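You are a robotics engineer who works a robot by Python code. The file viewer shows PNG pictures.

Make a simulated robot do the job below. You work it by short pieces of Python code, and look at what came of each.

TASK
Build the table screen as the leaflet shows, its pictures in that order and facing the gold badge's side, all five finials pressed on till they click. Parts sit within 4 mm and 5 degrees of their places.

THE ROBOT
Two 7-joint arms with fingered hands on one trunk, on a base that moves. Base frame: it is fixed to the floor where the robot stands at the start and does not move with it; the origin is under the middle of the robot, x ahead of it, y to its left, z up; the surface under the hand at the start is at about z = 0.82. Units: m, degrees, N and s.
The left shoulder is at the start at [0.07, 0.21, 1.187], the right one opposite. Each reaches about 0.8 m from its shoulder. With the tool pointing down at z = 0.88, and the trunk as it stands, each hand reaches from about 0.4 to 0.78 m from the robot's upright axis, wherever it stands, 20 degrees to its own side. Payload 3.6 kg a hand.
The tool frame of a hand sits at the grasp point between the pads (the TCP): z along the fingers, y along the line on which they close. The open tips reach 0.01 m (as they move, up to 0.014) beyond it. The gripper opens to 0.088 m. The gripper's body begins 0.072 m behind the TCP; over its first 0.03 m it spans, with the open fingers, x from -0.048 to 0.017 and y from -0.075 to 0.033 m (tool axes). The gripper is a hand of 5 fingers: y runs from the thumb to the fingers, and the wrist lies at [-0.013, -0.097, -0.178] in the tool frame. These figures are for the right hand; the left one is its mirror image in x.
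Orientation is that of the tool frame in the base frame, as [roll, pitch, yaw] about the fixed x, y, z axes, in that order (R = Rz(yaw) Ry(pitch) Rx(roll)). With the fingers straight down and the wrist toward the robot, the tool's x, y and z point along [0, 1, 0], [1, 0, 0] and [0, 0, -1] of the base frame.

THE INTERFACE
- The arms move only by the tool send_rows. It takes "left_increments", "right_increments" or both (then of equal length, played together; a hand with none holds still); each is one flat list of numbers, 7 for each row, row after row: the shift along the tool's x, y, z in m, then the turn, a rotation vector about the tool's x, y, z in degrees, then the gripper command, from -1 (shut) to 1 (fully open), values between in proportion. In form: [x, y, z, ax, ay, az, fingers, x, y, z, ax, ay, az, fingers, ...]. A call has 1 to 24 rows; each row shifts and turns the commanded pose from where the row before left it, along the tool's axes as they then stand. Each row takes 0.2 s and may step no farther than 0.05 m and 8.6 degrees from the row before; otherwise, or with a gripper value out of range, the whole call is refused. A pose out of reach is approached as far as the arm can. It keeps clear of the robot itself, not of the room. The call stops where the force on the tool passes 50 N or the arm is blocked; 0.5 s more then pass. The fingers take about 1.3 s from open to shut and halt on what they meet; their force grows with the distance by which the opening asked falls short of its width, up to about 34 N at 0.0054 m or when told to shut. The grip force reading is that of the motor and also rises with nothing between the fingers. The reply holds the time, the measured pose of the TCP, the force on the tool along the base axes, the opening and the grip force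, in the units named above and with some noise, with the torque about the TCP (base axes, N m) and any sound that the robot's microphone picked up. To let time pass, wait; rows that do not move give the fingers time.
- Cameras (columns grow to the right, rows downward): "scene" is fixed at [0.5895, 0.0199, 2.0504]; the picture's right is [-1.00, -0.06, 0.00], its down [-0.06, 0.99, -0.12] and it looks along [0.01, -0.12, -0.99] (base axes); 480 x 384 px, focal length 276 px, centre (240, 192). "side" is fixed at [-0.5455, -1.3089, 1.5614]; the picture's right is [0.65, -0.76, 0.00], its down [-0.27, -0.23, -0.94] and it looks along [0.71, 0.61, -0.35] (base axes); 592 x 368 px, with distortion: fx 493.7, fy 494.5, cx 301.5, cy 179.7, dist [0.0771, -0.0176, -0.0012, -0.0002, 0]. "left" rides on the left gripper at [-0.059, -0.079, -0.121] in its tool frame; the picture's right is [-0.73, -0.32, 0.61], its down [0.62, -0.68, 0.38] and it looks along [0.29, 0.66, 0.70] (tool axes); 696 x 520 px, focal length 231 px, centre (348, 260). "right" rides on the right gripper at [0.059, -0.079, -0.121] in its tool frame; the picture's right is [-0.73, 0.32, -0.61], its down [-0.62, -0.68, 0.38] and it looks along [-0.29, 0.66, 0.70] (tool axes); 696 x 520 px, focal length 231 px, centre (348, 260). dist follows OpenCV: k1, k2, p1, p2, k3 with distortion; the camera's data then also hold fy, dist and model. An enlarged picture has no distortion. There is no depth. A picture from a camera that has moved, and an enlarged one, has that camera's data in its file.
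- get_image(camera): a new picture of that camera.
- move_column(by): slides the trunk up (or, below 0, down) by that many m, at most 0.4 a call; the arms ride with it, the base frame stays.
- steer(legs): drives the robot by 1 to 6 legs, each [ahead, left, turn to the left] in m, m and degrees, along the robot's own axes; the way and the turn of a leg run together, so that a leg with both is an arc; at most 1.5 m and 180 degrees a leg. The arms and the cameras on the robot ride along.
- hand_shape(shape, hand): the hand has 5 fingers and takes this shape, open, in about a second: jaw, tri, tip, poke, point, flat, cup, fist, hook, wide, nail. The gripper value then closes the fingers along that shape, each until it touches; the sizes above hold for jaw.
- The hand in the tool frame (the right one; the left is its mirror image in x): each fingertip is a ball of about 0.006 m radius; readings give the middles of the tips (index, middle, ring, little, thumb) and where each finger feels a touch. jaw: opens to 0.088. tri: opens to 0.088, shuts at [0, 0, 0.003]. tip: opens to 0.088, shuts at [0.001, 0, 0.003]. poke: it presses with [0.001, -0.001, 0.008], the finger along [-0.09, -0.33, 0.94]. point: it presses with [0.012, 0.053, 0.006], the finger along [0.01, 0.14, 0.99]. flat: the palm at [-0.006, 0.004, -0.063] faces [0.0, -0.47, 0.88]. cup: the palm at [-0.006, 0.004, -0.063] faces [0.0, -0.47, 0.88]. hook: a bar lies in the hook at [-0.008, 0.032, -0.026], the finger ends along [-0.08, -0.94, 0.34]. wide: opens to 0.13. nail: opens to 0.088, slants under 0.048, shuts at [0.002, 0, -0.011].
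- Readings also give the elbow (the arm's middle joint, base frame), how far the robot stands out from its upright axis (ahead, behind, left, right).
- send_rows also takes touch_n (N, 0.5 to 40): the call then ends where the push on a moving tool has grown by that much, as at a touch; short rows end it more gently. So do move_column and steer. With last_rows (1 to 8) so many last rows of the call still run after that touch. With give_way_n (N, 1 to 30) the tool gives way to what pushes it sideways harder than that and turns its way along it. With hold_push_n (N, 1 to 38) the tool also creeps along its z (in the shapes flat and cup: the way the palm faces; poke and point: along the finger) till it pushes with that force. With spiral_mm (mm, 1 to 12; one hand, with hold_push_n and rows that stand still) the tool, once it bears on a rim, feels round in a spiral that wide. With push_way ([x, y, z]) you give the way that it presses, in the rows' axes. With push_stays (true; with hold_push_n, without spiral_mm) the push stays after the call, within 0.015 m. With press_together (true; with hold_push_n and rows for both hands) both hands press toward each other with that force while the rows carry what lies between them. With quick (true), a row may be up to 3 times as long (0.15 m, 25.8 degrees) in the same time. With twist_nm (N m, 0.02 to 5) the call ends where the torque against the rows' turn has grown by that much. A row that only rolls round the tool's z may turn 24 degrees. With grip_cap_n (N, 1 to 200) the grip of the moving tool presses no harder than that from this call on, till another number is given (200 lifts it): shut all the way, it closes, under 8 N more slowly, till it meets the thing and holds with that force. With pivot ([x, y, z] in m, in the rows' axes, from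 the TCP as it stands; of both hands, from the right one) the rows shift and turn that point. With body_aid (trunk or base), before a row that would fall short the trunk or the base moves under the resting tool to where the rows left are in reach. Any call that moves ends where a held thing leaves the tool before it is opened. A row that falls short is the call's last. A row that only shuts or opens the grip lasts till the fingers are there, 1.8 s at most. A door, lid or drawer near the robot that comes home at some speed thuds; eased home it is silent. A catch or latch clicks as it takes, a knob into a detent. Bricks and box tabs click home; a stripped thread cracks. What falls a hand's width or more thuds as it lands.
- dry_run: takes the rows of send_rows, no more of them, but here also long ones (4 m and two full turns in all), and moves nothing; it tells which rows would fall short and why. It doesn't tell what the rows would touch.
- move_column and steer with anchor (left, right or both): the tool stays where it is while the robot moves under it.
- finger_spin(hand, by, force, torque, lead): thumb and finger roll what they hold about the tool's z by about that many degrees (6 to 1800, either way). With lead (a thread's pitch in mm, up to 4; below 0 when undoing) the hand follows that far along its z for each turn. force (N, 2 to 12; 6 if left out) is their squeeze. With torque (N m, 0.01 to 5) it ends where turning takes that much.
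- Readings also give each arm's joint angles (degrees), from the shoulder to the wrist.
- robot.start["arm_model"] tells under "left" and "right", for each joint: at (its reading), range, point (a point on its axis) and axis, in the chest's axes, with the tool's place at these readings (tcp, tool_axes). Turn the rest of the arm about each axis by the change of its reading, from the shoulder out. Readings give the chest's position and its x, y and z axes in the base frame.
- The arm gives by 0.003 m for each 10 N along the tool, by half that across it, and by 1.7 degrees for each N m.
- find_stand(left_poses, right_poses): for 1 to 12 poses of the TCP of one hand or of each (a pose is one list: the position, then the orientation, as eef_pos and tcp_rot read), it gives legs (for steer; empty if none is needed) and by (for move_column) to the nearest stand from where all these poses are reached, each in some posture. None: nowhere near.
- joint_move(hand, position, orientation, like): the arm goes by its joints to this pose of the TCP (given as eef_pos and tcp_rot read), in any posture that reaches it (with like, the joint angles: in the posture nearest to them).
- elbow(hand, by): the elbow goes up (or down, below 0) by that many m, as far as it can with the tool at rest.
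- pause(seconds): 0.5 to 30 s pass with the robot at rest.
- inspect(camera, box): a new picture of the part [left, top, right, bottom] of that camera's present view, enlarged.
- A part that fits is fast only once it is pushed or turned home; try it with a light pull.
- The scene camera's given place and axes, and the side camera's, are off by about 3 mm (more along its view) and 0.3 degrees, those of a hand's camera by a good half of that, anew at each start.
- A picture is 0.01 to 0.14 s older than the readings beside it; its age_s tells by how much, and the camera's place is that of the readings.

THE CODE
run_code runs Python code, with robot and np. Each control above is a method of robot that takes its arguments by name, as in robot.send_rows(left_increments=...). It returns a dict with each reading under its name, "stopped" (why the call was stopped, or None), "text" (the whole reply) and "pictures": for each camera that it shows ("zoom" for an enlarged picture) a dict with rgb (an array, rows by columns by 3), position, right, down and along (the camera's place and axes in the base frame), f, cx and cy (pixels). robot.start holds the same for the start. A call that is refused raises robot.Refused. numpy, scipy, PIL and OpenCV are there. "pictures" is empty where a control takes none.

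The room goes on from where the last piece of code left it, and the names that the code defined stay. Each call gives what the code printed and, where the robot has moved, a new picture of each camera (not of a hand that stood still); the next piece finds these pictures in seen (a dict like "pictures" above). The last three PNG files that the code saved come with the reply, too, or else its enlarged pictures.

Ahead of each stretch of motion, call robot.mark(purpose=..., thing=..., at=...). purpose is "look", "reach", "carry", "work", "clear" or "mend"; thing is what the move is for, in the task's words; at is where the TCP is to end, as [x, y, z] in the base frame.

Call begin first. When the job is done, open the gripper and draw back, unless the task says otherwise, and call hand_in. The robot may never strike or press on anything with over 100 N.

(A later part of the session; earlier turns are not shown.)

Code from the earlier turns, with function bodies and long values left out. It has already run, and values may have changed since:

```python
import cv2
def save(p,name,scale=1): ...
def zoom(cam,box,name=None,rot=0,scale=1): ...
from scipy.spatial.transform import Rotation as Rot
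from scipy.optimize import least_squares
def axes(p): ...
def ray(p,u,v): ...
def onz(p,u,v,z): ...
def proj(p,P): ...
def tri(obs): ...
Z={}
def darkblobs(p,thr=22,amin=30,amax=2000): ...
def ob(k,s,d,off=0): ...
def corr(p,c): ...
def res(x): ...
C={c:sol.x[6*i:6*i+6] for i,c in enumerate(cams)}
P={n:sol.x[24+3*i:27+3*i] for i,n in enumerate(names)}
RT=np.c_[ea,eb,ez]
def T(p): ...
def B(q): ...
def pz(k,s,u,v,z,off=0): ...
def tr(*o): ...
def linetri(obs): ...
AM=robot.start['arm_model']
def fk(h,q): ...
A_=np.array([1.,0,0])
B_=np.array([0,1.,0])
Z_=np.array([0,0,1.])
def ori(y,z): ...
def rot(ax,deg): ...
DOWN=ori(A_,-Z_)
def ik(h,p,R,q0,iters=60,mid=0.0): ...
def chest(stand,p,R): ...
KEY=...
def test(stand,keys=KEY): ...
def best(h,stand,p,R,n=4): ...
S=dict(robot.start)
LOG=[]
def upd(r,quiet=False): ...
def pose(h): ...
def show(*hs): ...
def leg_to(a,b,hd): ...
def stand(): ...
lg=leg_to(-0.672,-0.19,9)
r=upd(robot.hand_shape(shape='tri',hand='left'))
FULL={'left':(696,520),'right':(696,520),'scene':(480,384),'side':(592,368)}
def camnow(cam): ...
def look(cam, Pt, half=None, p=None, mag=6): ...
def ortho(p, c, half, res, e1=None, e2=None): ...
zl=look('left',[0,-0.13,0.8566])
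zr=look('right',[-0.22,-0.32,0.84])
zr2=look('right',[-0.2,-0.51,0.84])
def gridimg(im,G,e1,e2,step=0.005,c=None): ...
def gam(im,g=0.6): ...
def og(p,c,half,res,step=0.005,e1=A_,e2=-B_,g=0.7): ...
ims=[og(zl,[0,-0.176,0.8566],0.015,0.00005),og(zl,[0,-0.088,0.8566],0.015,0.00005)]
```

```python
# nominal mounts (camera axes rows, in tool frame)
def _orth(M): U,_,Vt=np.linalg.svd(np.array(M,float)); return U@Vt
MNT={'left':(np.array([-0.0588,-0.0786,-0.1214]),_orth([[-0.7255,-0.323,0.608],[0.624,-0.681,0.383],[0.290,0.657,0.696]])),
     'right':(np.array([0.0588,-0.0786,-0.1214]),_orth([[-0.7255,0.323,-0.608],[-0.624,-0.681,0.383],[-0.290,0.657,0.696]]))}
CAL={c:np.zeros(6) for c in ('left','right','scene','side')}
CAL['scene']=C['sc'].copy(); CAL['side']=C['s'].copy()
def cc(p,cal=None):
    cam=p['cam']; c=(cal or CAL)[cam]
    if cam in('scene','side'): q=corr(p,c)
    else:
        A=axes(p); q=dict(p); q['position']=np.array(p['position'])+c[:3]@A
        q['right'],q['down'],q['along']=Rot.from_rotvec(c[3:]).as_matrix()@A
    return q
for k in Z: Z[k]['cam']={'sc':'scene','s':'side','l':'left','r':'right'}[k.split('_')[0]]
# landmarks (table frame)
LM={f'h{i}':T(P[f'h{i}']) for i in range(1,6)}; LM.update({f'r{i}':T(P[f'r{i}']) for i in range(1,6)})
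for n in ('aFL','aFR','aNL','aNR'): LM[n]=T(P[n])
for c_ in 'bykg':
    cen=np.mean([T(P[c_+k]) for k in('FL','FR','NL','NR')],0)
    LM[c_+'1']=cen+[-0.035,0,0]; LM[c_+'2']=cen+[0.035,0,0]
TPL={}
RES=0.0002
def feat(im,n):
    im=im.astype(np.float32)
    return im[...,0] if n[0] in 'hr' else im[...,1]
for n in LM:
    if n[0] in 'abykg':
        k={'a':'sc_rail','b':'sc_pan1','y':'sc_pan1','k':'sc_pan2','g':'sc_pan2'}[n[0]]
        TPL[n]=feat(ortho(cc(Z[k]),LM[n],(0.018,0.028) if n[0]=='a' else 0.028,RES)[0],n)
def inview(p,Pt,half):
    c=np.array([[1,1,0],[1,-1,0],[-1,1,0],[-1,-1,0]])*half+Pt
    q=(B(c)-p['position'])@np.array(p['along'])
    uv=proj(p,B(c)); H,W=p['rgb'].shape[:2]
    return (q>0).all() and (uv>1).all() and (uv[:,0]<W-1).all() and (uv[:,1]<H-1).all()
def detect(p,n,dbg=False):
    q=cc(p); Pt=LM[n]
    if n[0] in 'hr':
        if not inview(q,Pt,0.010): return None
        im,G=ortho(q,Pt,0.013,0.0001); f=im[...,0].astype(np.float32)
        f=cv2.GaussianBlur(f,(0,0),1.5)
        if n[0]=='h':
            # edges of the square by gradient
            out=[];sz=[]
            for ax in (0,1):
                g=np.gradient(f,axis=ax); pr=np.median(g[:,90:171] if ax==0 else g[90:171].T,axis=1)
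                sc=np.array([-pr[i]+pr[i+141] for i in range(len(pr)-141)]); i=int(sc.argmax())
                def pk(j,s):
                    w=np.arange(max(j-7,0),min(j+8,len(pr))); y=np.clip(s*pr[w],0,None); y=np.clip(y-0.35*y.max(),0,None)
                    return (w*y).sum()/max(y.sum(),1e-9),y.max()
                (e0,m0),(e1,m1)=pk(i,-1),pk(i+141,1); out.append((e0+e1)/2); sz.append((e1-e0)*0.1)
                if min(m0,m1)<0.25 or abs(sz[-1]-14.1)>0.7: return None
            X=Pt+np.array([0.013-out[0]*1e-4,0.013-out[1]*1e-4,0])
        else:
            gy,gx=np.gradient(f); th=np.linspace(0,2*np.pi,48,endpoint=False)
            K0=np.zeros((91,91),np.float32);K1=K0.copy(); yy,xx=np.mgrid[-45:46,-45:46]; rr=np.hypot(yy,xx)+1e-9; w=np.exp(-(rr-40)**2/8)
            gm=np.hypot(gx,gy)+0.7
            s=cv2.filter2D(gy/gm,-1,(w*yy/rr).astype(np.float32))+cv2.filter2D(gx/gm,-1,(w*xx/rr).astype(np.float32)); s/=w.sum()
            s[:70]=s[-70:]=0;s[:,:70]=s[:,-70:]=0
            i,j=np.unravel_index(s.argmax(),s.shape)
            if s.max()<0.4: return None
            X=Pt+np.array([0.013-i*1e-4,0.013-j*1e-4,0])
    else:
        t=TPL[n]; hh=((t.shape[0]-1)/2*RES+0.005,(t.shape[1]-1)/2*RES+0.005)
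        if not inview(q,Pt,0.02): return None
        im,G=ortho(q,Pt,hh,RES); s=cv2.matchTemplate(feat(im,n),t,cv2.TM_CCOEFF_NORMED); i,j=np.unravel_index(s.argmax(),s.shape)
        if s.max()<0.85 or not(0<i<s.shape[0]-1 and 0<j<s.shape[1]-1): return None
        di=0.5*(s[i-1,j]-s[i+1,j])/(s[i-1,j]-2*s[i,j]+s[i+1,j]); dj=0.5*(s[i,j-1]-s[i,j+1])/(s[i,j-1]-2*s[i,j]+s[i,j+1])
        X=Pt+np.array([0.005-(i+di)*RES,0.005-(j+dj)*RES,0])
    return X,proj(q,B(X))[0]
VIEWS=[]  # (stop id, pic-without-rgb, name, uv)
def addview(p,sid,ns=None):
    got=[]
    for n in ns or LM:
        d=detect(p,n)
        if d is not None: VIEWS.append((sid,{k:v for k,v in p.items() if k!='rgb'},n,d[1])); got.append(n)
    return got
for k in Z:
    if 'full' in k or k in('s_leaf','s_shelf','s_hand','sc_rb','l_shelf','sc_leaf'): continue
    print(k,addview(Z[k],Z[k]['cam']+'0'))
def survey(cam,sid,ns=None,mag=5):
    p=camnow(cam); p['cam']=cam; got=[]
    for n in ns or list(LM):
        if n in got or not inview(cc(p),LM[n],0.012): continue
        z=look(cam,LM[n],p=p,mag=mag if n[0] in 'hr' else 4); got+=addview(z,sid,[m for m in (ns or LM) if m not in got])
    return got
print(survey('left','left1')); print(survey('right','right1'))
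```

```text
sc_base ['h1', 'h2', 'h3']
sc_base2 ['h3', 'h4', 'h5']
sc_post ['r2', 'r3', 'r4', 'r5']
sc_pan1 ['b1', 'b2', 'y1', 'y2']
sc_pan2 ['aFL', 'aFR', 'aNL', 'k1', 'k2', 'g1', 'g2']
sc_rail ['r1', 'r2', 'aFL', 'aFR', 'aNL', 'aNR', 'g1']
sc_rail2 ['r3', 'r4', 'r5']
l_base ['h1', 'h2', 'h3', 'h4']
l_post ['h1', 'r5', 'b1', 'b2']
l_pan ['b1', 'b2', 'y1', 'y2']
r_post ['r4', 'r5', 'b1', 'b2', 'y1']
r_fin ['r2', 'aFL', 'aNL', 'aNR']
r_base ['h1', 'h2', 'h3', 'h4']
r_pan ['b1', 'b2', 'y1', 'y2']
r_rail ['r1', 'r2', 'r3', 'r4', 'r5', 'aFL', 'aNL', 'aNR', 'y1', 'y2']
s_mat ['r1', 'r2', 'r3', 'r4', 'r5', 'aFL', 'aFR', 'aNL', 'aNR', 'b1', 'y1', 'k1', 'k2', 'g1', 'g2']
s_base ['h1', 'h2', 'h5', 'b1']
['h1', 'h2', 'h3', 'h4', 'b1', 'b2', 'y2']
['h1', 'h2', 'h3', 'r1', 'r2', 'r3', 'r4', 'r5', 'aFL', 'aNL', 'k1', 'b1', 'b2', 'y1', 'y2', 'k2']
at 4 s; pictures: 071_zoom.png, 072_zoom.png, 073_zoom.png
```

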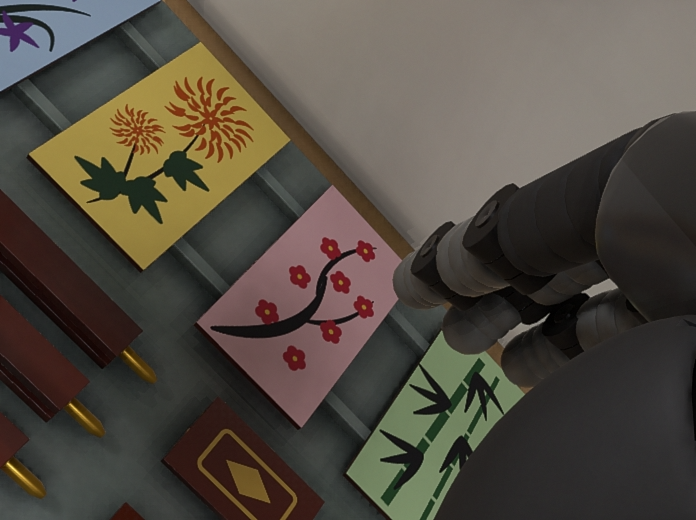

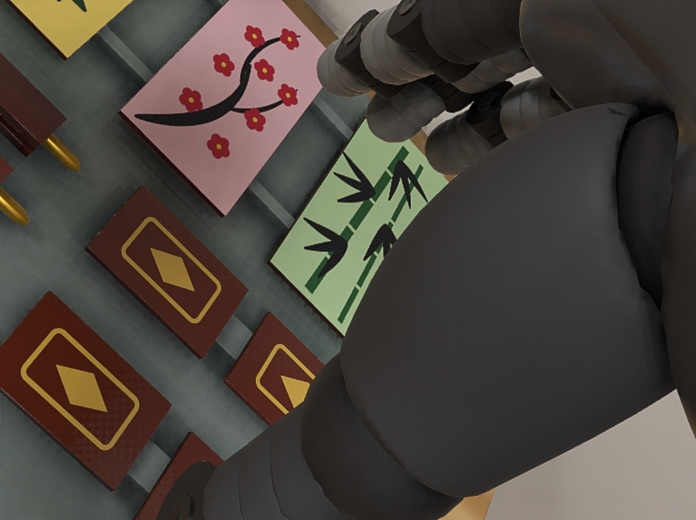

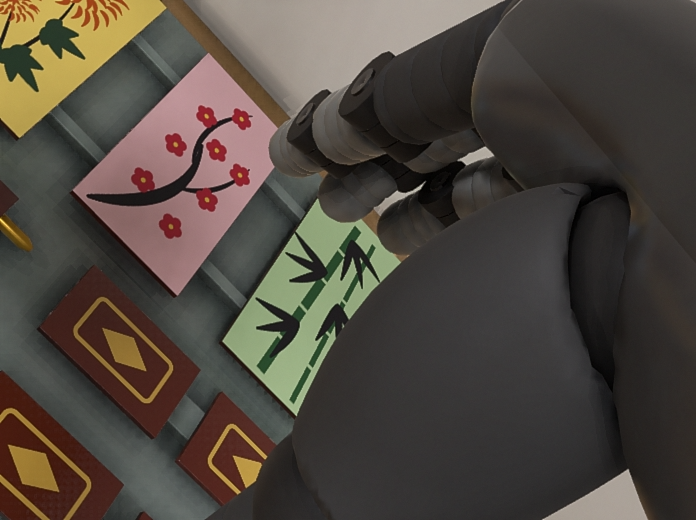

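```python
CAMS=['left','right','scene','side']
def solve(sig_t=0.0003,sig_r=0.03,verbose=True,commit=True):
    global CAL,LM
    ns=sorted({v[2] for v in VIEWS}); sids=sorted({v[0] for v in VIEWS if v[1]['cam'] in('left','right')})
    ni={n:i for i,n in enumerate(ns)}; si={s:i for i,s in enumerate(sids)}
    pos=np.array([v[1]['position'] for v in VIEWS]); AX=np.array([axes(v[1]) for v in VIEWS]); f=np.array([v[1]['f'] for v in VIEWS])
    dn=np.array([[(v[3][0]-v[1]['cx'])/v[1]['f'],(v[3][1]-v[1]['cy'])/v[1]['f']] for v in VIEWS])
    ci=np.array([CAMS.index(v[1]['cam']) for v in VIEWS]); li=np.array([ni[v[2]] for v in VIEWS]); ss=np.array([si.get(v[0],-1) for v in VIEWS]); hand=ci<2
    def un(x): return x[:24].reshape(4,6),x[24:24+3*len(ns)].reshape(-1,3),np.vstack([x[24+3*len(ns):].reshape(-1,6),np.zeros(6)])
    def rs(x,full=False):
        c,L,e=un(x); cv=c[ci]+e[ss]; Rm=Rot.from_rotvec(cv[:,3:]).as_matrix()
        A=np.where(hand[:,None,None],Rm@AX,AX@Rm.transpose(0,2,1)); o=pos+np.where(hand[:,None],np.einsum('ni,nij->nj',cv[:,:3],AX),cv[:,:3])
        q=np.einsum('nij,nj->ni',A,B(L)[li]-o); r=(q[:,:2]/q[:,2:]-dn)*f[:,None]/0.4
        if full: return r*0.4
        sg=np.array([0.6,0.6,1,1])[:,None]
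        pri=np.r_[(c[:,:3]/(0.003*sg)).ravel(),(c[:,3:]/np.radians(0.3*sg)).ravel(),(e[:-1,:3]/sig_t).ravel(),(e[:-1,3:]/np.radians(sig_r)).ravel()]
        ex=[]
        for g in ('h','r','abykg'):
            z=np.array([L[ni[n],2] for n in ns if n[0] in g]); ex+=list((z-z.mean())/0.0001) if len(z) else []
        H=np.array([L[ni[f'h{i}']] for i in range(1,6)]); ex+=list((np.linalg.norm(np.diff(H,axis=0),axis=1)-0.088)/0.0003)+list((np.diff(H,2,axis=0)/0.00005).ravel())
        return np.r_[r.ravel(),pri,ex]
    x0=np.r_[np.concatenate([CAL[c] for c in CAMS]),np.concatenate([LM[n] for n in ns]),np.zeros(6*len(sids))]
    s=least_squares(rs,x0,x_scale=0.001,loss='soft_l1',f_scale=2)
    c,L,e=un(s.x); r=rs(s.x,True)
    if commit:
        for i,k in enumerate(CAMS): CAL[k]=c[i].copy()
        for n in ns: LM[n]=L[ni[n]].copy()
    if verbose:
        print('cost',s.cost,'rms px',np.sqrt((r**2).mean()),len(VIEWS))
        for i,k in enumerate(CAMS): print(k,c[i,:3]*1000,np.degrees(c[i,3:]))
        for k in sids: print(' ',k,(e[si[k],:3]*1000).round(2),np.degrees(e[si[k],3:]).round(3))
        print({n:(L[ni[n]]*1000).round(1).tolist() for n in ns})
        print('outliers',[(v[0],v[2],x.round(1)) for v,x in zip(VIEWS,r) if abs(x).max()>1.2])
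solve(0.00005,0.005,commit=False); solve(0.0008,0.1)
```

```text
cost 62.20813474259505 rms px 0.2650804794147854 112
left [ 1.5229  0.2168 -0.8968] [-0.1082  0.1033  0.0014]
right [-0.4867  0.1942 -0.4441] [ 0.0869 -0.1602 -0.1344]
scene [-1.4745  4.0702 -0.6954] [-0.1521  0.1908 -0.115 ]
side [-1.5144  1.7212  1.1583] [ 0.0078 -0.2996 -0.1414]
  left0 [-0.01  0.14 -0.04] [ 0.007 -0.    -0.003]
  left1 [ 0.02 -0.14  0.03] [-0.007  0.     0.003]
  right0 [ 0.12 -0.01  0.06] [-0.002 -0.009 -0.001]
  right1 [-0.12  0.01 -0.06] [0.003 0.009 0.001]
{'aFL': [-104.7, -597.4, 841.0], 'aFR': [-104.7, -688.6, 841.0], 'aNL': [-176.9, -597.7, 841.0], 'aNR': [-179.7, -689.2, 841.0], 'b1': [-24.5, -343.9, 841.0], 'b2': [45.3, -344.0, 841.0], 'g1': [-24.4, -674.4, 841.0], 'g2': [45.5, -674.5, 841.0], 'h1': [-2.0, -178.2, 857.2], 'h2': [-2.0, -90.2, 857.2], 'h3': [-2.0, -2.3, 857.1], 'h4': [-2.0, 85.7, 857.1], 'h5': [-2.0, 173.6, 857.1], 'k1': [-24.4, -564.0, 841.0], 'k2': [45.5, -564.1, 841.0], 'r1': [-310.3, -685.8, 838.7], 'r2': [-310.4, -597.4, 838.7], 'r3': [-310.3, -509.1, 838.7], 'r4': [-310.4, -421.0, 838.7], 'r5': [-310.5, -332.6, 838.7], 'y1': [-24.7, -451.6, 841.0], 'y2': [45.0, -451.8, 841.0]}
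outliers [('left0', 'r5', array([0.1, 2. ]))]
cost 7.149667026437379 rms px 0.06694039034992658 112
left [ 0.501  -0.0652 -0.659 ] [-0.0172  0.0987 -0.0081]
right [-0.3786 -0.0432  0.8169] [-0.0054 -0.0822 -0.0892]
scene [-1.6451  0.865   0.478 ] [ 0.0236  0.1732 -0.0136]
side [1.4817 1.2227 1.17  ] [ 0.026  -0.2612 -0.0775]
  left0 [-0.39  0.35 -0.73] [0.002 0.    0.002]
  left1 [ 0.5  -0.36  0.57] [-0.008  0.029 -0.004]
  right0 [0.32 0.3  0.68] [-0.037 -0.01  -0.022]
  right1 [-0.4  -0.31 -0.49] [ 0.036 -0.015 -0.005]
{'aFL': [-103.9, -596.4, 840.7], 'aFR': [-103.8, -687.5, 840.7], 'aNL': [-176.1, -596.9, 840.7], 'aNR': [-178.7, -688.0, 840.7], 'b1': [-24.0, -342.9, 840.7], 'b2': [45.8, -342.9, 840.7], 'g1': [-23.5, -673.2, 840.7], 'g2': [46.4, -673.1, 840.7], 'h1': [-1.6, -177.1, 856.8], 'h2': [-1.7, -89.0, 856.8], 'h3': [-1.7, -1.0, 856.8], 'h4': [-1.8, 87.1, 856.8], 'h5': [-1.9, 175.1, 856.8], 'k1': [-23.7, -562.9, 840.7], 'k2': [46.2, -562.9, 840.7], 'r1': [-309.3, -684.9, 838.8], 'r2': [-309.4, -596.7, 838.8], 'r3': [-309.6, -508.5, 838.8], 'r4': [-309.8, -420.6, 838.8], 'r5': [-310.0, -332.3, 838.8], 'y1': [-24.3, -450.7, 840.7], 'y2': [45.6, -450.7, 840.7]}
outliers []
at 4 s; pictures: none, as the robot has not moved
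```

```python
from scipy.spatial.transform import Slerp
EST={h:pose(h) for h in('left','right')}; GR={'left':0.088,'right':0.088}
def g_of(w): return float(np.clip(w/0.044-1,-1,1))
def dense(h,wps,blend=0.25):
    p0,R0=EST[h]; Ps=[p0];Rs=[R0];Ws=[GR[h]]
    for w in wps:
        Ps.append(np.array(w[0],float) if w[0] is not None else Ps[-1]); Rs.append(w[1] if len(w)>1 and w[1] is not None else Rs[-1]); Ws.append(w[2] if len(w)>2 and w[2] is not None else Ws[-1])
    return np.array(Ps),Rot.from_matrix(np.array(Rs)),np.array(Ws)
def plan(h,wps,v=0.045,w=8.0,n=None,blend=0.6):
    Ps,Rs,Ws=dense(h,wps)
    c=np.maximum(np.maximum(np.linalg.norm(np.diff(Ps,axis=0),axis=1)/v,np.degrees((Rs[:-1].inv()*Rs[1:]).magnitude())/w),1e-3)
    s=np.r_[0,np.cumsum(c)]; L=s[-1]; nn=int(np.ceil(L))+(1 if L>1.5 else 0); n=max(n or 1,nn)
    wt=np.ones(n)
    if n>=3: wt[0]=wt[-1]=0.5
    u=np.cumsum(wt)/wt.sum()*L; u[-1]=L; sl=Slerp(s,Rs); out=[]
    for x in u:
        d=min(blend,x,L-x); xs=np.clip(x+d*np.linspace(-1,1,5),0,L)
        out.append((np.array([np.interp(xs,s,Ps[:,k]).mean() for k in range(3)]),sl(xs).mean().as_matrix(),float(np.interp(x,s,Ws))))
    return out
def rows_of(h,poses):
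    p,R=EST[h]; rows=[]
    for q,Q,w in poses:
        rows+=list((q-p)@R)+list(np.degrees(Rot.from_matrix(R.T@Q).as_rotvec()))+[g_of(w)]; p,R=q,Q
    return [float(x) for x in rows]
def fuse(h,k):
    p,R=EST[h]; pm,Rm=pose(h); dv=Rot.from_matrix(Rm@R.T).as_rotvec()
    if np.linalg.norm(pm-p)>0.004 or np.degrees(np.linalg.norm(dv))>1.2:
        print(h,'off plan by',((pm-p)*1000).round(1),np.degrees(dv).round(2)); k=1 if k>0 else 0
    EST[h]=(p+k*(pm-p),Rot.from_rotvec(k*dv).as_matrix()@R)
def send(PL,k=0.3,**kw):
    n=max(len(v) for v in PL.values()); r=None
    PL={h:v+[v[-1]]*(n-len(v)) for h,v in PL.items()}
    for i in range(0,n,24):
        r=upd(robot.send_rows(**{h+'_increments':rows_of(h,v[i:i+24]) for h,v in PL.items()},**kw))
        for h,v in PL.items():
            e=v[min(i+24,n)-1]; EST[h]=(e[0].copy(),e[1].copy()); GR[h]=e[2]
            if r['stopped'] or 'hold_push_n' in kw or 'give_way_n' in kw: EST[h]=pose(h)
            else: fuse(h,k)
        if r['stopped']: break
    return r
def plans(left=None,right=None,v=0.045,w=8.0,n=None):
    W={h:x for h,x in(('left',left),('right',right)) if x}
    n=max([len(plan(h,x,v,w,n)) for h,x in W.items()]); return {h:plan(h,x,v,w,n) for h,x in W.items()}
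def dry(PL):
    A={}
    for h,v in PL.items():
        vv=v if len(v)<=24 else [v[int(round(i))] for i in np.linspace(0,len(v)-1,24)]
        A[h+'_increments']=rows_of(h,vv)
    return robot.dry_run(**A)['text'].split('\nleft fingertips')[0].split('\nright fingertips')[0]
def go(left=None,right=None,v=0.045,w=8.0,n=None,check=True,k=0.3,**kw):
    PL=plans(left,right,v,w,n)
    if check:
        t=dry(PL)
        if not t.startswith('every row is in reach'): print('DRY:',t); raise RuntimeError('dry run')
    return send(PL,k=k,**kw)
def mark(purpose,thing,at): robot.mark(purpose=purpose,thing=thing,at=[float(x) for x in B(at)])
POSTA=[-0.2514+0.0382*i for i in range(5)]
HO=np.array([-0.13,-0.2,1.0]); RHO=ori(B_,A_)
PL=plans(right=[([POSTA[0],-0.382,0.90],DOWN,0.028),([POSTA[0],-0.382,0.837],DOWN),([POSTA[0],-0.382,0.9],DOWN),(HO,RHO)])
print(len(PL['right']),dry(PL))
mark('reach','post',[POSTA[0],-0.382,0.837])
r=go(right=[([POSTA[0],-0.382,0.92],DOWN,0.028),([POSTA[0],-0.382,0.865],DOWN)]); show('right'); print(S['right_fingertips'])
```

```text
25 right hand would fall short: row 14, 15, 16, 17, 18, 19, 20, 21, 22, 23, 24 (row 14: joint 2, 4, 6 at its end (1 is at the shoulder); short by 0.016 m and 8.0 degrees; another posture of the arm reaches the last pose; with body_aid the robot looks for a place from which the rows are in reach)
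DRY: right hand would fall short: row 5 (row 5: joint 4 at its end (1 is at the shoulder); short by 0.033 m and 1.0 degrees; another posture of the arm reaches the last pose; with body_aid the robot looks for a place from which the rows are in reach)
Traceback (most recent call last):
  File "code21", line 63, in <module>
    r=go(right=[([POSTA[0],-0.382,0.92],DOWN,0.028),([POSTA[0],-0.382,0.865],DOWN)]); show('right'); print(S['right_fingertips'])
  File "code21", line 55, in go
    if not t.startswith('every row is in reach'): print('DRY:',t); raise RuntimeError('dry run')
                                                                   ^^^^^^^^^^^^^^^^^^^^^^^^^^^^^
RuntimeError: dry run
at 4 s; pictures: scene, side
```

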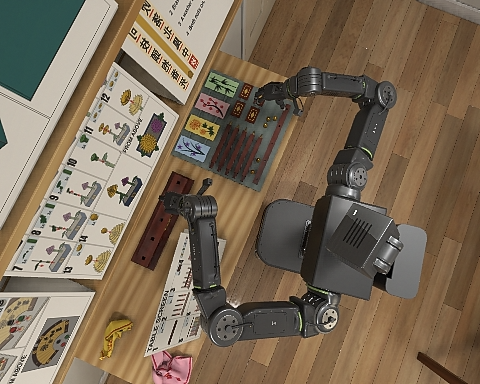

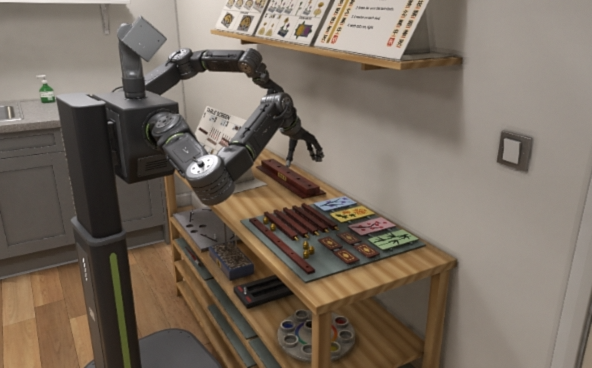

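```python
def drywp(h,wps,dz=0):
    # dry run with few long rows
    Ps,Rs,Ws=dense(h,wps); poses=[(Ps[i]-np.array([0,0,dz]),Rs[i].as_matrix(),Ws[i]) for i in range(1,len(Ps))]
    return robot.dry_run(**{h+'_increments':rows_of(h,poses)})['text'].split('\n'+h+' fingertips')[0][:230]
def mid(R0,R1,t): return Slerp([0,1],Rot.from_matrix([R0,R1]))(t).as_matrix()
g1=np.array([POSTA[0],-0.382,0.837])
for dz in (0,0.05,0.1):
    base=[([-0.24,-0.47,0.93],DOWN,0.028),(g1+[0,0,0.04],DOWN),(g1,DOWN),(g1+[0,0,0.04],DOWN)]
    print(dz,'pick',drywp('right',base,dz))
    for ho in ([-0.13,-0.2,1.0],[-0.1,-0.22,1.0]):
        print('   ho',ho,drywp('right',base+[([-0.15,-0.32,0.95],mid(DOWN,RHO,0.3)),(ho,RHO)],dz))
```

```text
0 pick every row is in reach
   ho [-0.13, -0.2, 1.0] right hand would fall short: row 6 (row 6: joint 1, 2, 6 at its end (1 is at the shoulder); short by 0.091 m and 58.0 degrees; another posture of the arm reaches the last pose; with body_aid the robot looks for a place from which 
   ho [-0.1, -0.22, 1.0] right hand would fall short: row 6 (row 6: joint 1, 2, 6 at its end (1 is at the shoulder); short by 0.078 m and 53.0 degrees; another posture of the arm reaches the last pose; with body_aid the robot looks for a place from which 
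0.05 pick right hand would fall short: row 3 (row 3: joint 1, 2 at its end (1 is at the shoulder); short by 0.033 m and 0.0 degrees; another posture of the arm reaches the last pose; with body_aid the robot looks for a place from which the 
   ho [-0.13, -0.2, 1.0] right hand would fall short: row 3, 5, 6 (row 3: joint 1, 2 at its end (1 is at the shoulder); short by 0.033 m and 0.0 degrees; another posture of the arm reaches the last pose; with body_aid the robot looks for a place from whic
   ho [-0.1, -0.22, 1.0] right hand would fall short: row 3, 5, 6 (row 3: joint 1, 2 at its end (1 is at the shoulder); short by 0.033 m and 0.0 degrees; another posture of the arm reaches the last pose; with body_aid the robot looks for a place from whic
0.1 pick every row is in reach
   ho [-0.13, -0.2, 1.0] every row is in reach
   ho [-0.1, -0.22, 1.0] every row is in reach
at 4 s; pictures: scene, side
```

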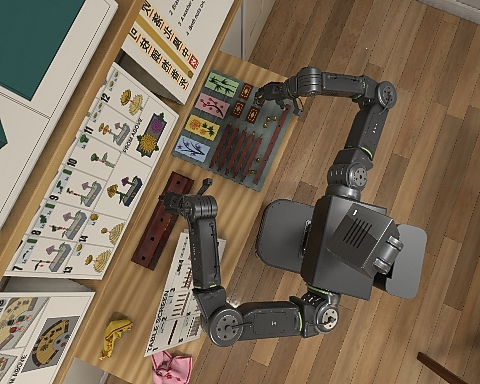

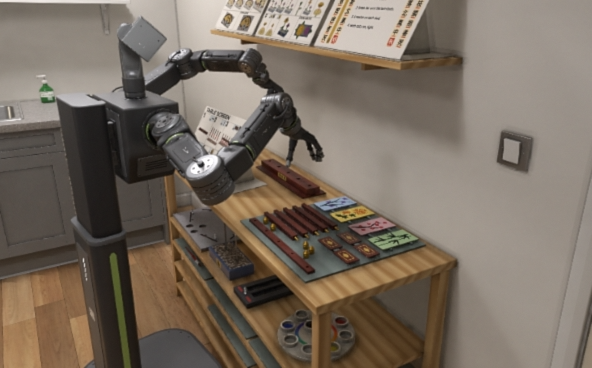

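```python
def simpath(h,poses,q0,st,midk=0.1,pr=True):
    q=np.array(q0,float); lim=np.array(AM[h]['range']); out=[]
    for p,R,w in poses:
        pc,Rc=chest(st,p,R); q,e,pts=ik(h,pc,Rc,q,mid=midk,iters=25); q,e,pts=ik(h,pc,Rc,q,iters=10)
        W=pts@rot(Z_,st[2]).T+[st[0],st[1],st[3]]
        out.append((q.copy(),e,W)); 
        if pr: print(np.round(p,3),np.round(q).astype(int),'e%.3f'%e,'el',W[3].round(2),'wr',W[5].round(2))
    return out
st=stand(); print(st)
E0=dict(EST)
EST['right']=(g1+[0,0,0.08],DOWN)
pl=plan('right',[(g1,DOWN),(g1+[0,0,0.05],DOWN),([-0.15,-0.32,0.95],mid(DOWN,RHO,0.3)),(HO,RHO)])
EST.update(E0)
for zc in (1.186,1.27):
    s2=st[:3]+(zc,); e,m,q,el=best('right',s2,g1+[0,0,0.08],DOWN); print(zc,e,m,q.round())
    o=simpath('right',pl[::2]+pl[-1:],q,s2)
```

```text
(np.float64(-0.6765319445907629), np.float64(-0.18855692098027266), 8.399999999999999, 1.1861)
1.186 0 -1.7128507934487232 [ 72.  78. -94. 142.  33. -73.  84.]
[-0.251 -0.382  0.895] [ 66  77 -93 140  28 -71  85] e0.000 el [-0.45 -0.66  1.14] wr [-0.35 -0.39  1.07]
[-0.251 -0.381  0.868] [ 59  75 -91 138  23 -70  87] e0.000 el [-0.44 -0.66  1.13] wr [-0.35 -0.39  1.05]
[-0.216 -0.36   0.909] [ 65  69 -89 138  22 -77  78] e0.000 el [-0.42 -0.64  1.13] wr [-0.33 -0.36  1.07]
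[-0.171 -0.333  0.937] [ 69  61 -91 133  16 -79  67] e0.000 el [-0.38 -0.61  1.13] wr [-0.31 -0.33  1.08]
[-0.148 -0.308  0.955] [ 69  57 -91 131   6 -79  57] e0.000 el [-0.37 -0.6   1.12] wr [-0.31 -0.31  1.08]
[-0.144 -0.285  0.965] [ 62  54 -88 132  -7 -78  45] e0.000 el [-0.37 -0.59  1.09] wr [-0.32 -0.3   1.06]
[-0.14  -0.262  0.974] [ 55  52 -83 131 -18 -72  32] e0.000 el [-0.37 -0.58  1.07] wr [-0.33 -0.29  1.04]
[-0.137 -0.24   0.983] [ 50  51 -80 129 -27 -62  20] e0.000 el [-0.38 -0.58  1.05] wr [-0.33 -0.29  1.03]
[-0.133 -0.217  0.993] [ 48  51 -79 126 -33 -52  11] e0.000 el [-0.38 -0.58  1.05] wr [-0.32 -0.29  1.02]
[-0.13 -0.2   1.  ] [ 48  51 -78 124 -37 -43   5] e0.000 el [-0.38 -0.58  1.05] wr [-0.31 -0.3   1.01]
[-0.13 -0.2   1.  ] [ 46  50 -75 124 -37 -42   3] e0.000 el [-0.39 -0.58  1.04] wr [-0.31 -0.3   1.01]
1.27 0 -10.60929321096907 [ 54.  72. -92. 133.  17. -67.  89.]
[-0.251 -0.382  0.895] [ 47  71 -88 130  13 -66  89] e0.000 el [-0.44 -0.65  1.18] wr [-0.35 -0.39  1.07]
[-0.251 -0.381  0.868] [ 41  68 -85 126   9 -64  90] e0.000 el [-0.45 -0.64  1.17] wr [-0.35 -0.39  1.05]
[-0.216 -0.36   0.909] [ 44  64 -82 128   8 -71  79] e0.000 el [-0.43 -0.63  1.16] wr [-0.33 -0.36  1.07]
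[-0.171 -0.333  0.937] [ 46  57 -80 124   1 -74  66] e0.000 el [-0.4  -0.6   1.14] wr [-0.31 -0.33  1.08]
[-0.148 -0.308  0.955] [ 44  53 -78 122  -9 -73  54] e0.000 el [-0.4  -0.59  1.13] wr [-0.31 -0.31  1.08]
[-0.144 -0.285  0.965] [ 38  49 -75 122 -22 -69  43] e0.000 el [-0.41 -0.58  1.1 ] wr [-0.32 -0.3   1.06]
[-0.14  -0.262  0.974] [ 33  47 -72 120 -33 -62  32] e0.000 el [-0.42 -0.57  1.08] wr [-0.33 -0.29  1.04]
[-0.137 -0.24   0.983] [ 32  46 -72 117 -42 -53  24] e0.000 el [-0.42 -0.56  1.08] wr [-0.33 -0.29  1.03]
[-0.133 -0.217  0.993] [ 32  45 -72 114 -51 -44  19] e0.000 el [-0.42 -0.56  1.08] wr [-0.32 -0.29  1.02]
[-0.13 -0.2   1.  ] [ 33  45 -72 112 -57 -36  15] e0.000 el [-0.42 -0.56  1.08] wr [-0.31 -0.3   1.01]
[-0.13 -0.2   1.  ] [ 31  45 -70 112 -57 -35  14] e0.000 el [-0.42 -0.56  1.07] wr [-0.31 -0.3   1.01]
at 4 s; pictures: none, as the robot has not moved
```

```python
s2=st[:3]+(1.27,)
q0=np.array(S['right_joint angles'])
pc,Rc=chest(s2,g1+[0,0,0.08],DOWN); q1,e,_=ik('right',pc,Rc,[35,65,-75,130,15,-70,80]); print(q1.round(),e)
def world(h,q,st):
    p,R,pts,_=fk(h,q); Rz=rot(Z_,st[2]); o=np.array([st[0],st[1],st[3]]); return Rz@p+o,Rz@R,pts@Rz.T+o
for t in np.linspace(0,1,9):
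    p,R,W=world('right',q0+(q1-q0)*t,s2); print(p.round(3),R[:,2].round(2),W[3].round(2),W[5].round(2))
for k in ('L h1 lo','L h5 lo','L h5 hi','L ho','R aFR','R ho ap'):
    h,p,R=KEY[k]; e,m,q,el=best(h,s2,p,R); print(k,e,round(-m),q.round(),el.round(2))
```

```text
[ 36.  72. -72. 133.  17. -69.  83.] 1.987291737255107e-05
[-0.259 -0.55   1.19 ] [ 0.  0. -1.] [-0.59 -0.69  1.24] [-0.35 -0.58  1.37]
[-0.245 -0.541  1.143] [-0.04  0.04 -1.  ] [-0.58 -0.69  1.22] [-0.33 -0.57  1.32]
[-0.233 -0.523  1.098] [-0.07  0.06 -1.  ] [-0.56 -0.68  1.2 ] [-0.32 -0.55  1.28]
[-0.226 -0.498  1.058] [-0.09  0.07 -0.99] [-0.55 -0.68  1.19] [-0.31 -0.52  1.24]
[-0.222 -0.47   1.021] [-0.09  0.07 -0.99] [-0.53 -0.67  1.18] [-0.3  -0.49  1.21]
[-0.223 -0.442  0.99 ] [-0.08  0.06 -1.  ] [-0.51 -0.67  1.17] [-0.31 -0.46  1.17]
[-0.228 -0.416  0.962] [-0.06  0.04 -1.  ] [-0.49 -0.66  1.17] [-0.31 -0.43  1.15]
[-0.238 -0.395  0.938] [-0.03  0.02 -1.  ] [-0.47 -0.66  1.17] [-0.33 -0.41  1.12]
[-0.251 -0.382  0.917] [ 0.  0. -1.] [-0.46 -0.65  1.18] [-0.35 -0.39  1.09]
L h1 lo 0 15 [ 82.  -8. -90.  40.  57. -58.  49.] [-0.34  0.    1.23]
L h5 lo 0 32 [ 80.  31. -82.  47.  75. -49.  11.] [-0.39  0.2   1.22]
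L h5 hi 0 25 [ 89.  32. -85.  50.  79. -56.  11.] [-0.39  0.21  1.27]
L ho 0 15 [ 107.    4. -108.   89.   70.  -66.   84.] [-0.35  0.07  1.35]
R aFR 0 47 [ 39.  66. -65.  49. 110. -25. -28.] [-0.44 -0.64  1.16]
R ho ap 0 30 [  6.   7. -32.  99.  57.  46. -65.] [-0.52 -0.4   0.97]
at 4 s; pictures: none, as the robot has not moved
```

```python
mark('reach','post',g1)
r=upd(robot.move_column(by=0.085,anchor='left')); show()
def rpy(R): return Rot.from_matrix(RT@R).as_euler('xyz',degrees=True).tolist()
def jmove(h,p,R,like=None):
    kw=dict(like=[float(x) for x in like]) if like is not None else {}
    r=upd(robot.joint_move(hand=h,position=B(p).tolist(),orientation=rpy(R),**kw)); EST[h]=(np.array(p,float),R); fuse(h,0.3); return r
EST['left']=pose('left')
r=jmove('right',g1+[0,0,0.08],DOWN,q1); show('right')
print(drywp('right',[(g1,DOWN),(g1+[0,0,0.05],DOWN),([-0.15,-0.32,0.95],mid(DOWN,RHO,0.3)),(HO,RHO)]))
r=go(right=[(g1+[0,0,0.028],DOWN,0.028)],n=4); show('right'); print(S['right_fingertips'])
```

```text
left p [-0.1133 -0.1107  1.1607] y [ 0.988  0.156 -0.003] z [-0.004  0.003 -1.   ] w 0.0864 gf 0.2 F [-0.7  0.9 -0.1] q [ 108   17 -100   93   71  -76   80] el [-0.37  0.14  1.36]
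right p [-0.2504 -0.5501  1.188 ] y [ 0.988  0.155 -0.002] z [-0.003  0.005 -1.   ] w 0.0876 gf 0.1 F [0.7 0.  0.9] q [-59  73  87 128  86 -82  21] el [-0.58 -0.69  1.24]
right p [-0.2512 -0.3813  0.9176] y [ 1.     0.    -0.007] z [-0.007 -0.    -1.   ] w 0.0878 gf 0.2 F [0.6 0.4 1. ] q [ 32  72 -68 135  16 -70  83] el [-0.46 -0.66  1.17]
every row is in reach
  >> right joints allow a turn about the tool's z of [10.0, -50.0]
right p [-0.2517 -0.3811  0.8655] y [ 1.    -0.002  0.   ] z [ 0.     0.003 -1.   ] w 0.0299 gf 6.9 F [ 0.2 -0.2  0.7] q [ 27  68 -71 127   8 -64  86] el [-0.46 -0.65  1.15]
[[0.0056, 0.0191, 0.0028], [-0.0092, 0.0197, 0.0021], [-0.0229, 0.0209, -0.0004], [-0.0357, 0.0233, -0.0098], [0.0, -0.0195, 0.0029]]
at 11 s; pictures: scene, right, side
```

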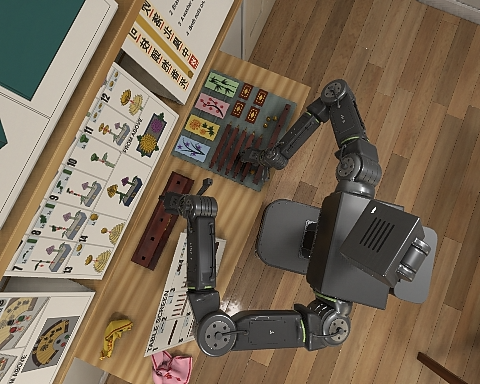

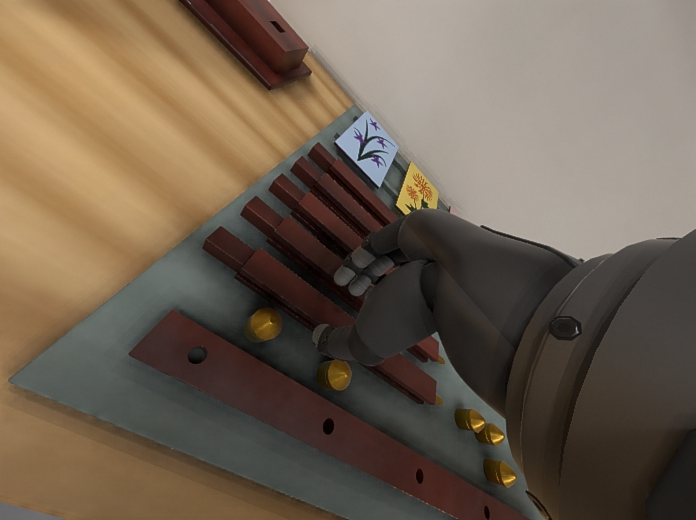

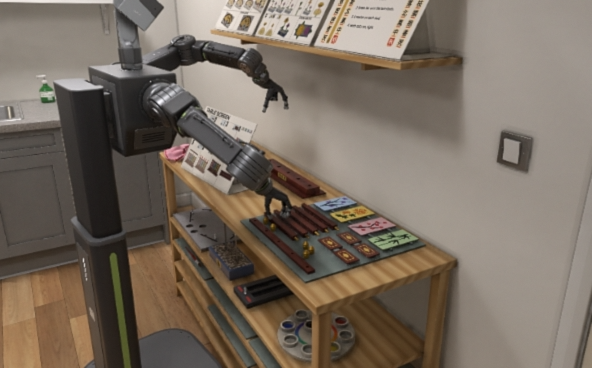

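```python
print(survey('right','right2'))
solve(0.0006,0.05,verbose=False)
def tips(h,est=True):
    p,R=EST[h] if est else pose(h); return p+np.array(S[h+'_fingertips'])@R.T
def draw(z,pts,rad=None,col=(0,255,0),scale=1,im=None):
    q=cc(z)
    if im is None: im=cv2.resize(z['rgb'],None,fx=scale,fy=scale,interpolation=cv2.INTER_CUBIC)
    for x in np.atleast_2d(pts):
        uv=proj(q,B(x))[0]*scale-0.5; d=(B(x)-q['position'])@q['along']
        if d>0 and abs(uv).max()<5000: cv2.circle(im,tuple(int(round(t*8)) for t in uv),int(8*(rad*q['f']*scale/d if rad else 2)),col,1,cv2.LINE_AA,3)
    return im
z=look('right',EST['right'][0]+[0,0,-0.01],mag=3.5); save(draw(z,tips('right'),0.006,scale=1.6),'a.png')
z=look('side',EST['right'][0]+[0,0,0.01],mag=8); save(draw(z,tips('right'),0.006,scale=2),'b.png')
print(CAL)
```

```text
['h1', 'r3', 'r4', 'r5', 'b1', 'b2', 'y2']
{'left': array([ 0.0003,  0.0002, -0.0004, -0.0005,  0.0024,  0.0004]), 'right': array([-0.    , -0.0005,  0.0012,  0.0005, -0.0011, -0.0014]), 'scene': array([-0.0012,  0.0018,  0.0005,  0.    ,  0.003 ,  0.0002]), 'side': array([ 0.002 ,  0.0008,  0.0011,  0.0004, -0.0048, -0.0008])}
at 11 s; pictures: a.png, b.png
```

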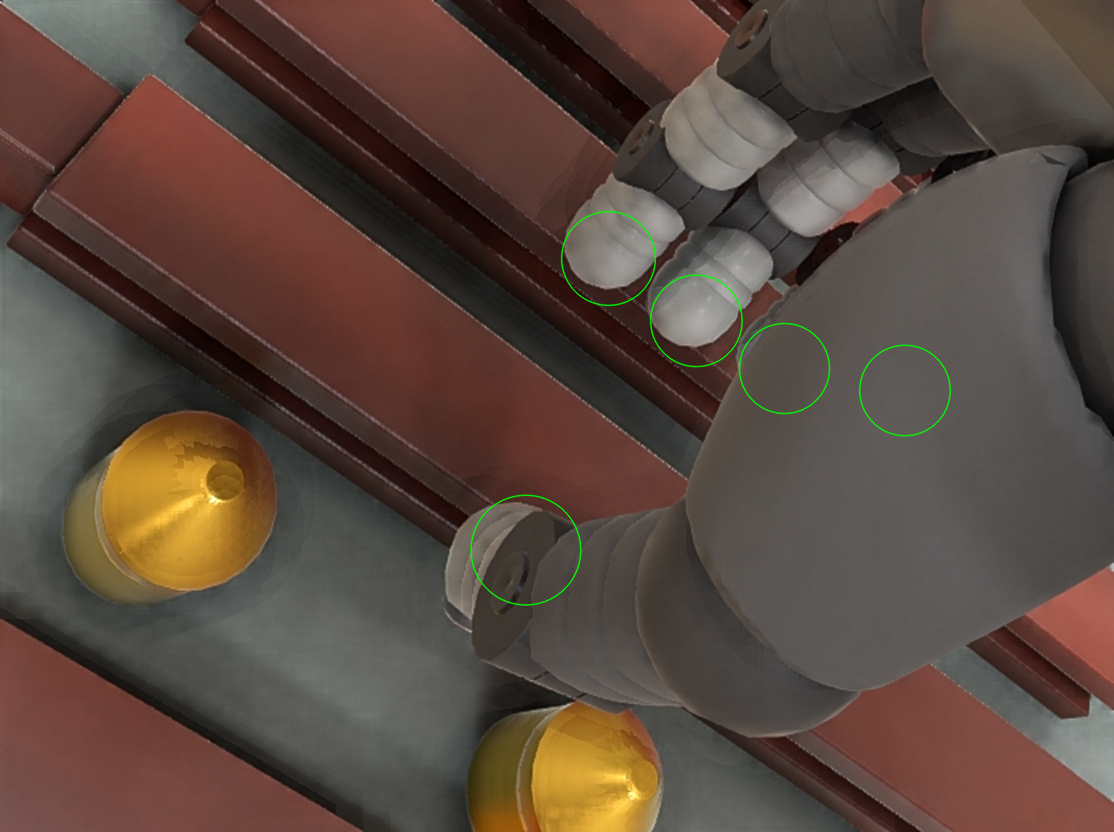

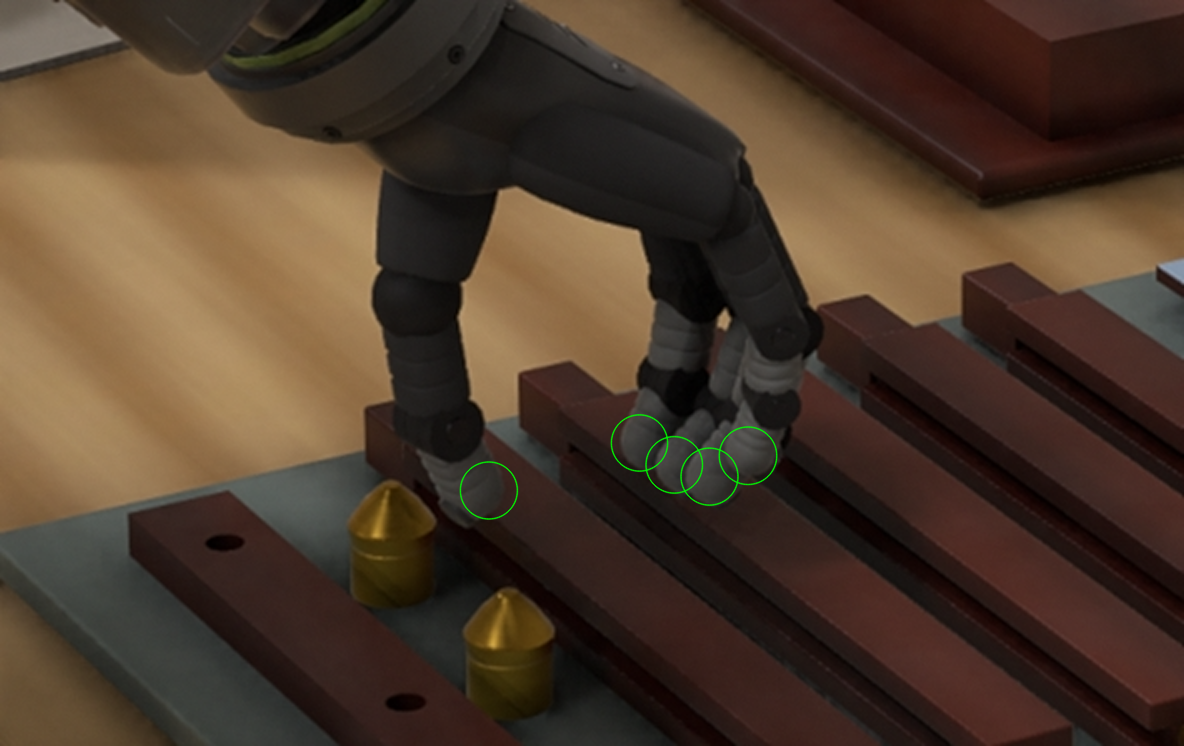

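```python
r=go(right=[(g1+[-0.002,0,0.016],DOWN),(g1+[-0.002,0,0.003],DOWN)],v=0.01,touch_n=6); show('right')
if not r['stopped']:
    r=send({'right':[(g1+[-0.001,0,0.003],DOWN,0.022),(g1+[0,0,0.003],DOWN,0.0),(g1+[0,0,0.003],DOWN,0.0)]}); show('right'); print(S['right_fingertips'])
    z=look('right',EST['right'][0]+[0,0,-0.0],mag=3); save(draw(z,tips('right'),0.006,scale=1.6),'a.png')
    z=look('side',EST['right'][0]+[0,0,0.01],mag=6); save(draw(z,tips('right'),0.006,scale=2),'b.png')
```

```text
STOPPED: stopped in row 4 (right hand): the force on the tool changed by as much as was asked; the commanded pose now lies on the row's line, as far along as the tool got
  >> right_touch [None, [-0.0092, 0.0322, 0.0015], None, None, None]
  >> right joints allow a turn about the tool's z of [20.0, -50.0]
  >> stopped in row 4 (right hand) the force on the tool changed by as much as was asked; the commanded pose now lies on the row's line, as far along as the tool got
right p [-0.2535 -0.3814  0.8469] y [ 1.    -0.002  0.007] z [ 0.007  0.003 -1.   ] w 0.0266 gf 0.0 F [-1.1 -0.4  1.1] q [ 25  66 -71 124   5 -63  87] el [-0.46 -0.64  1.14]
at 13 s; pictures: scene, right, side
```

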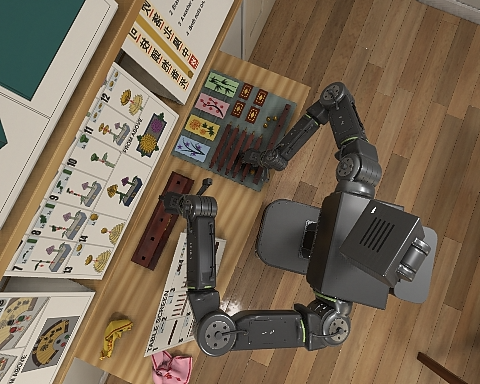

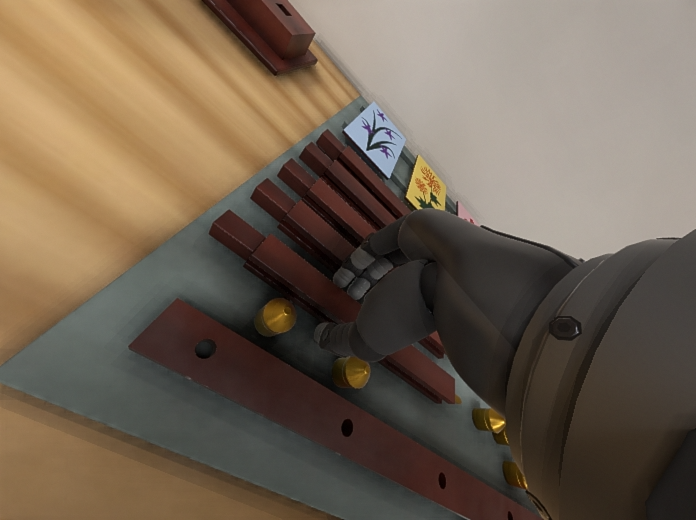

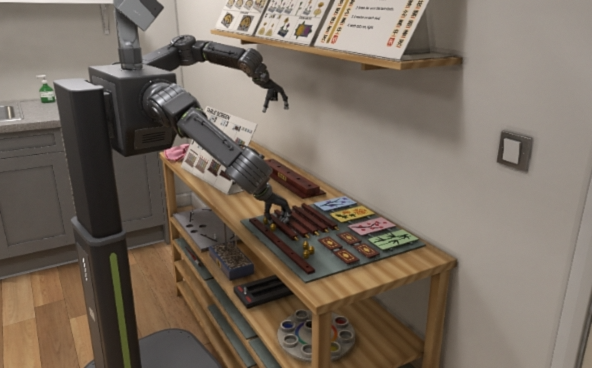

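```python
print(S['right_fingertips'],tips('right'))
z=look('right',EST['right'][0]+[0.01,0,-0.0],mag=4); save(draw(z,tips('right'),0.006,scale=1.6),'a.png')
z=look('side',EST['right'][0]+[0,0,0.01],mag=8); save(draw(z,tips('right'),0.006,scale=2),'b.png')
z=look('left',EST['right'][0]+[0,0,0.01],mag=5); save(draw(z,tips('right'),0.006,scale=1.6),'c.png')
```

```text
[[0.0056, 0.0191, 0.0028], [-0.0086, 0.0186, 0.0033], [-0.0229, 0.0198, -0.0001], [-0.0364, 0.022, -0.0097], [-0.0008, -0.0214, 0.003]] [[-0.2343 -0.3759  0.8443]
 [-0.2348 -0.39    0.8437]
 [-0.2337 -0.4044  0.8471]
 [-0.2316 -0.4179  0.8566]
 [-0.2748 -0.3822  0.8437]]
at 13 s; pictures: a.png, b.png, c.png
```

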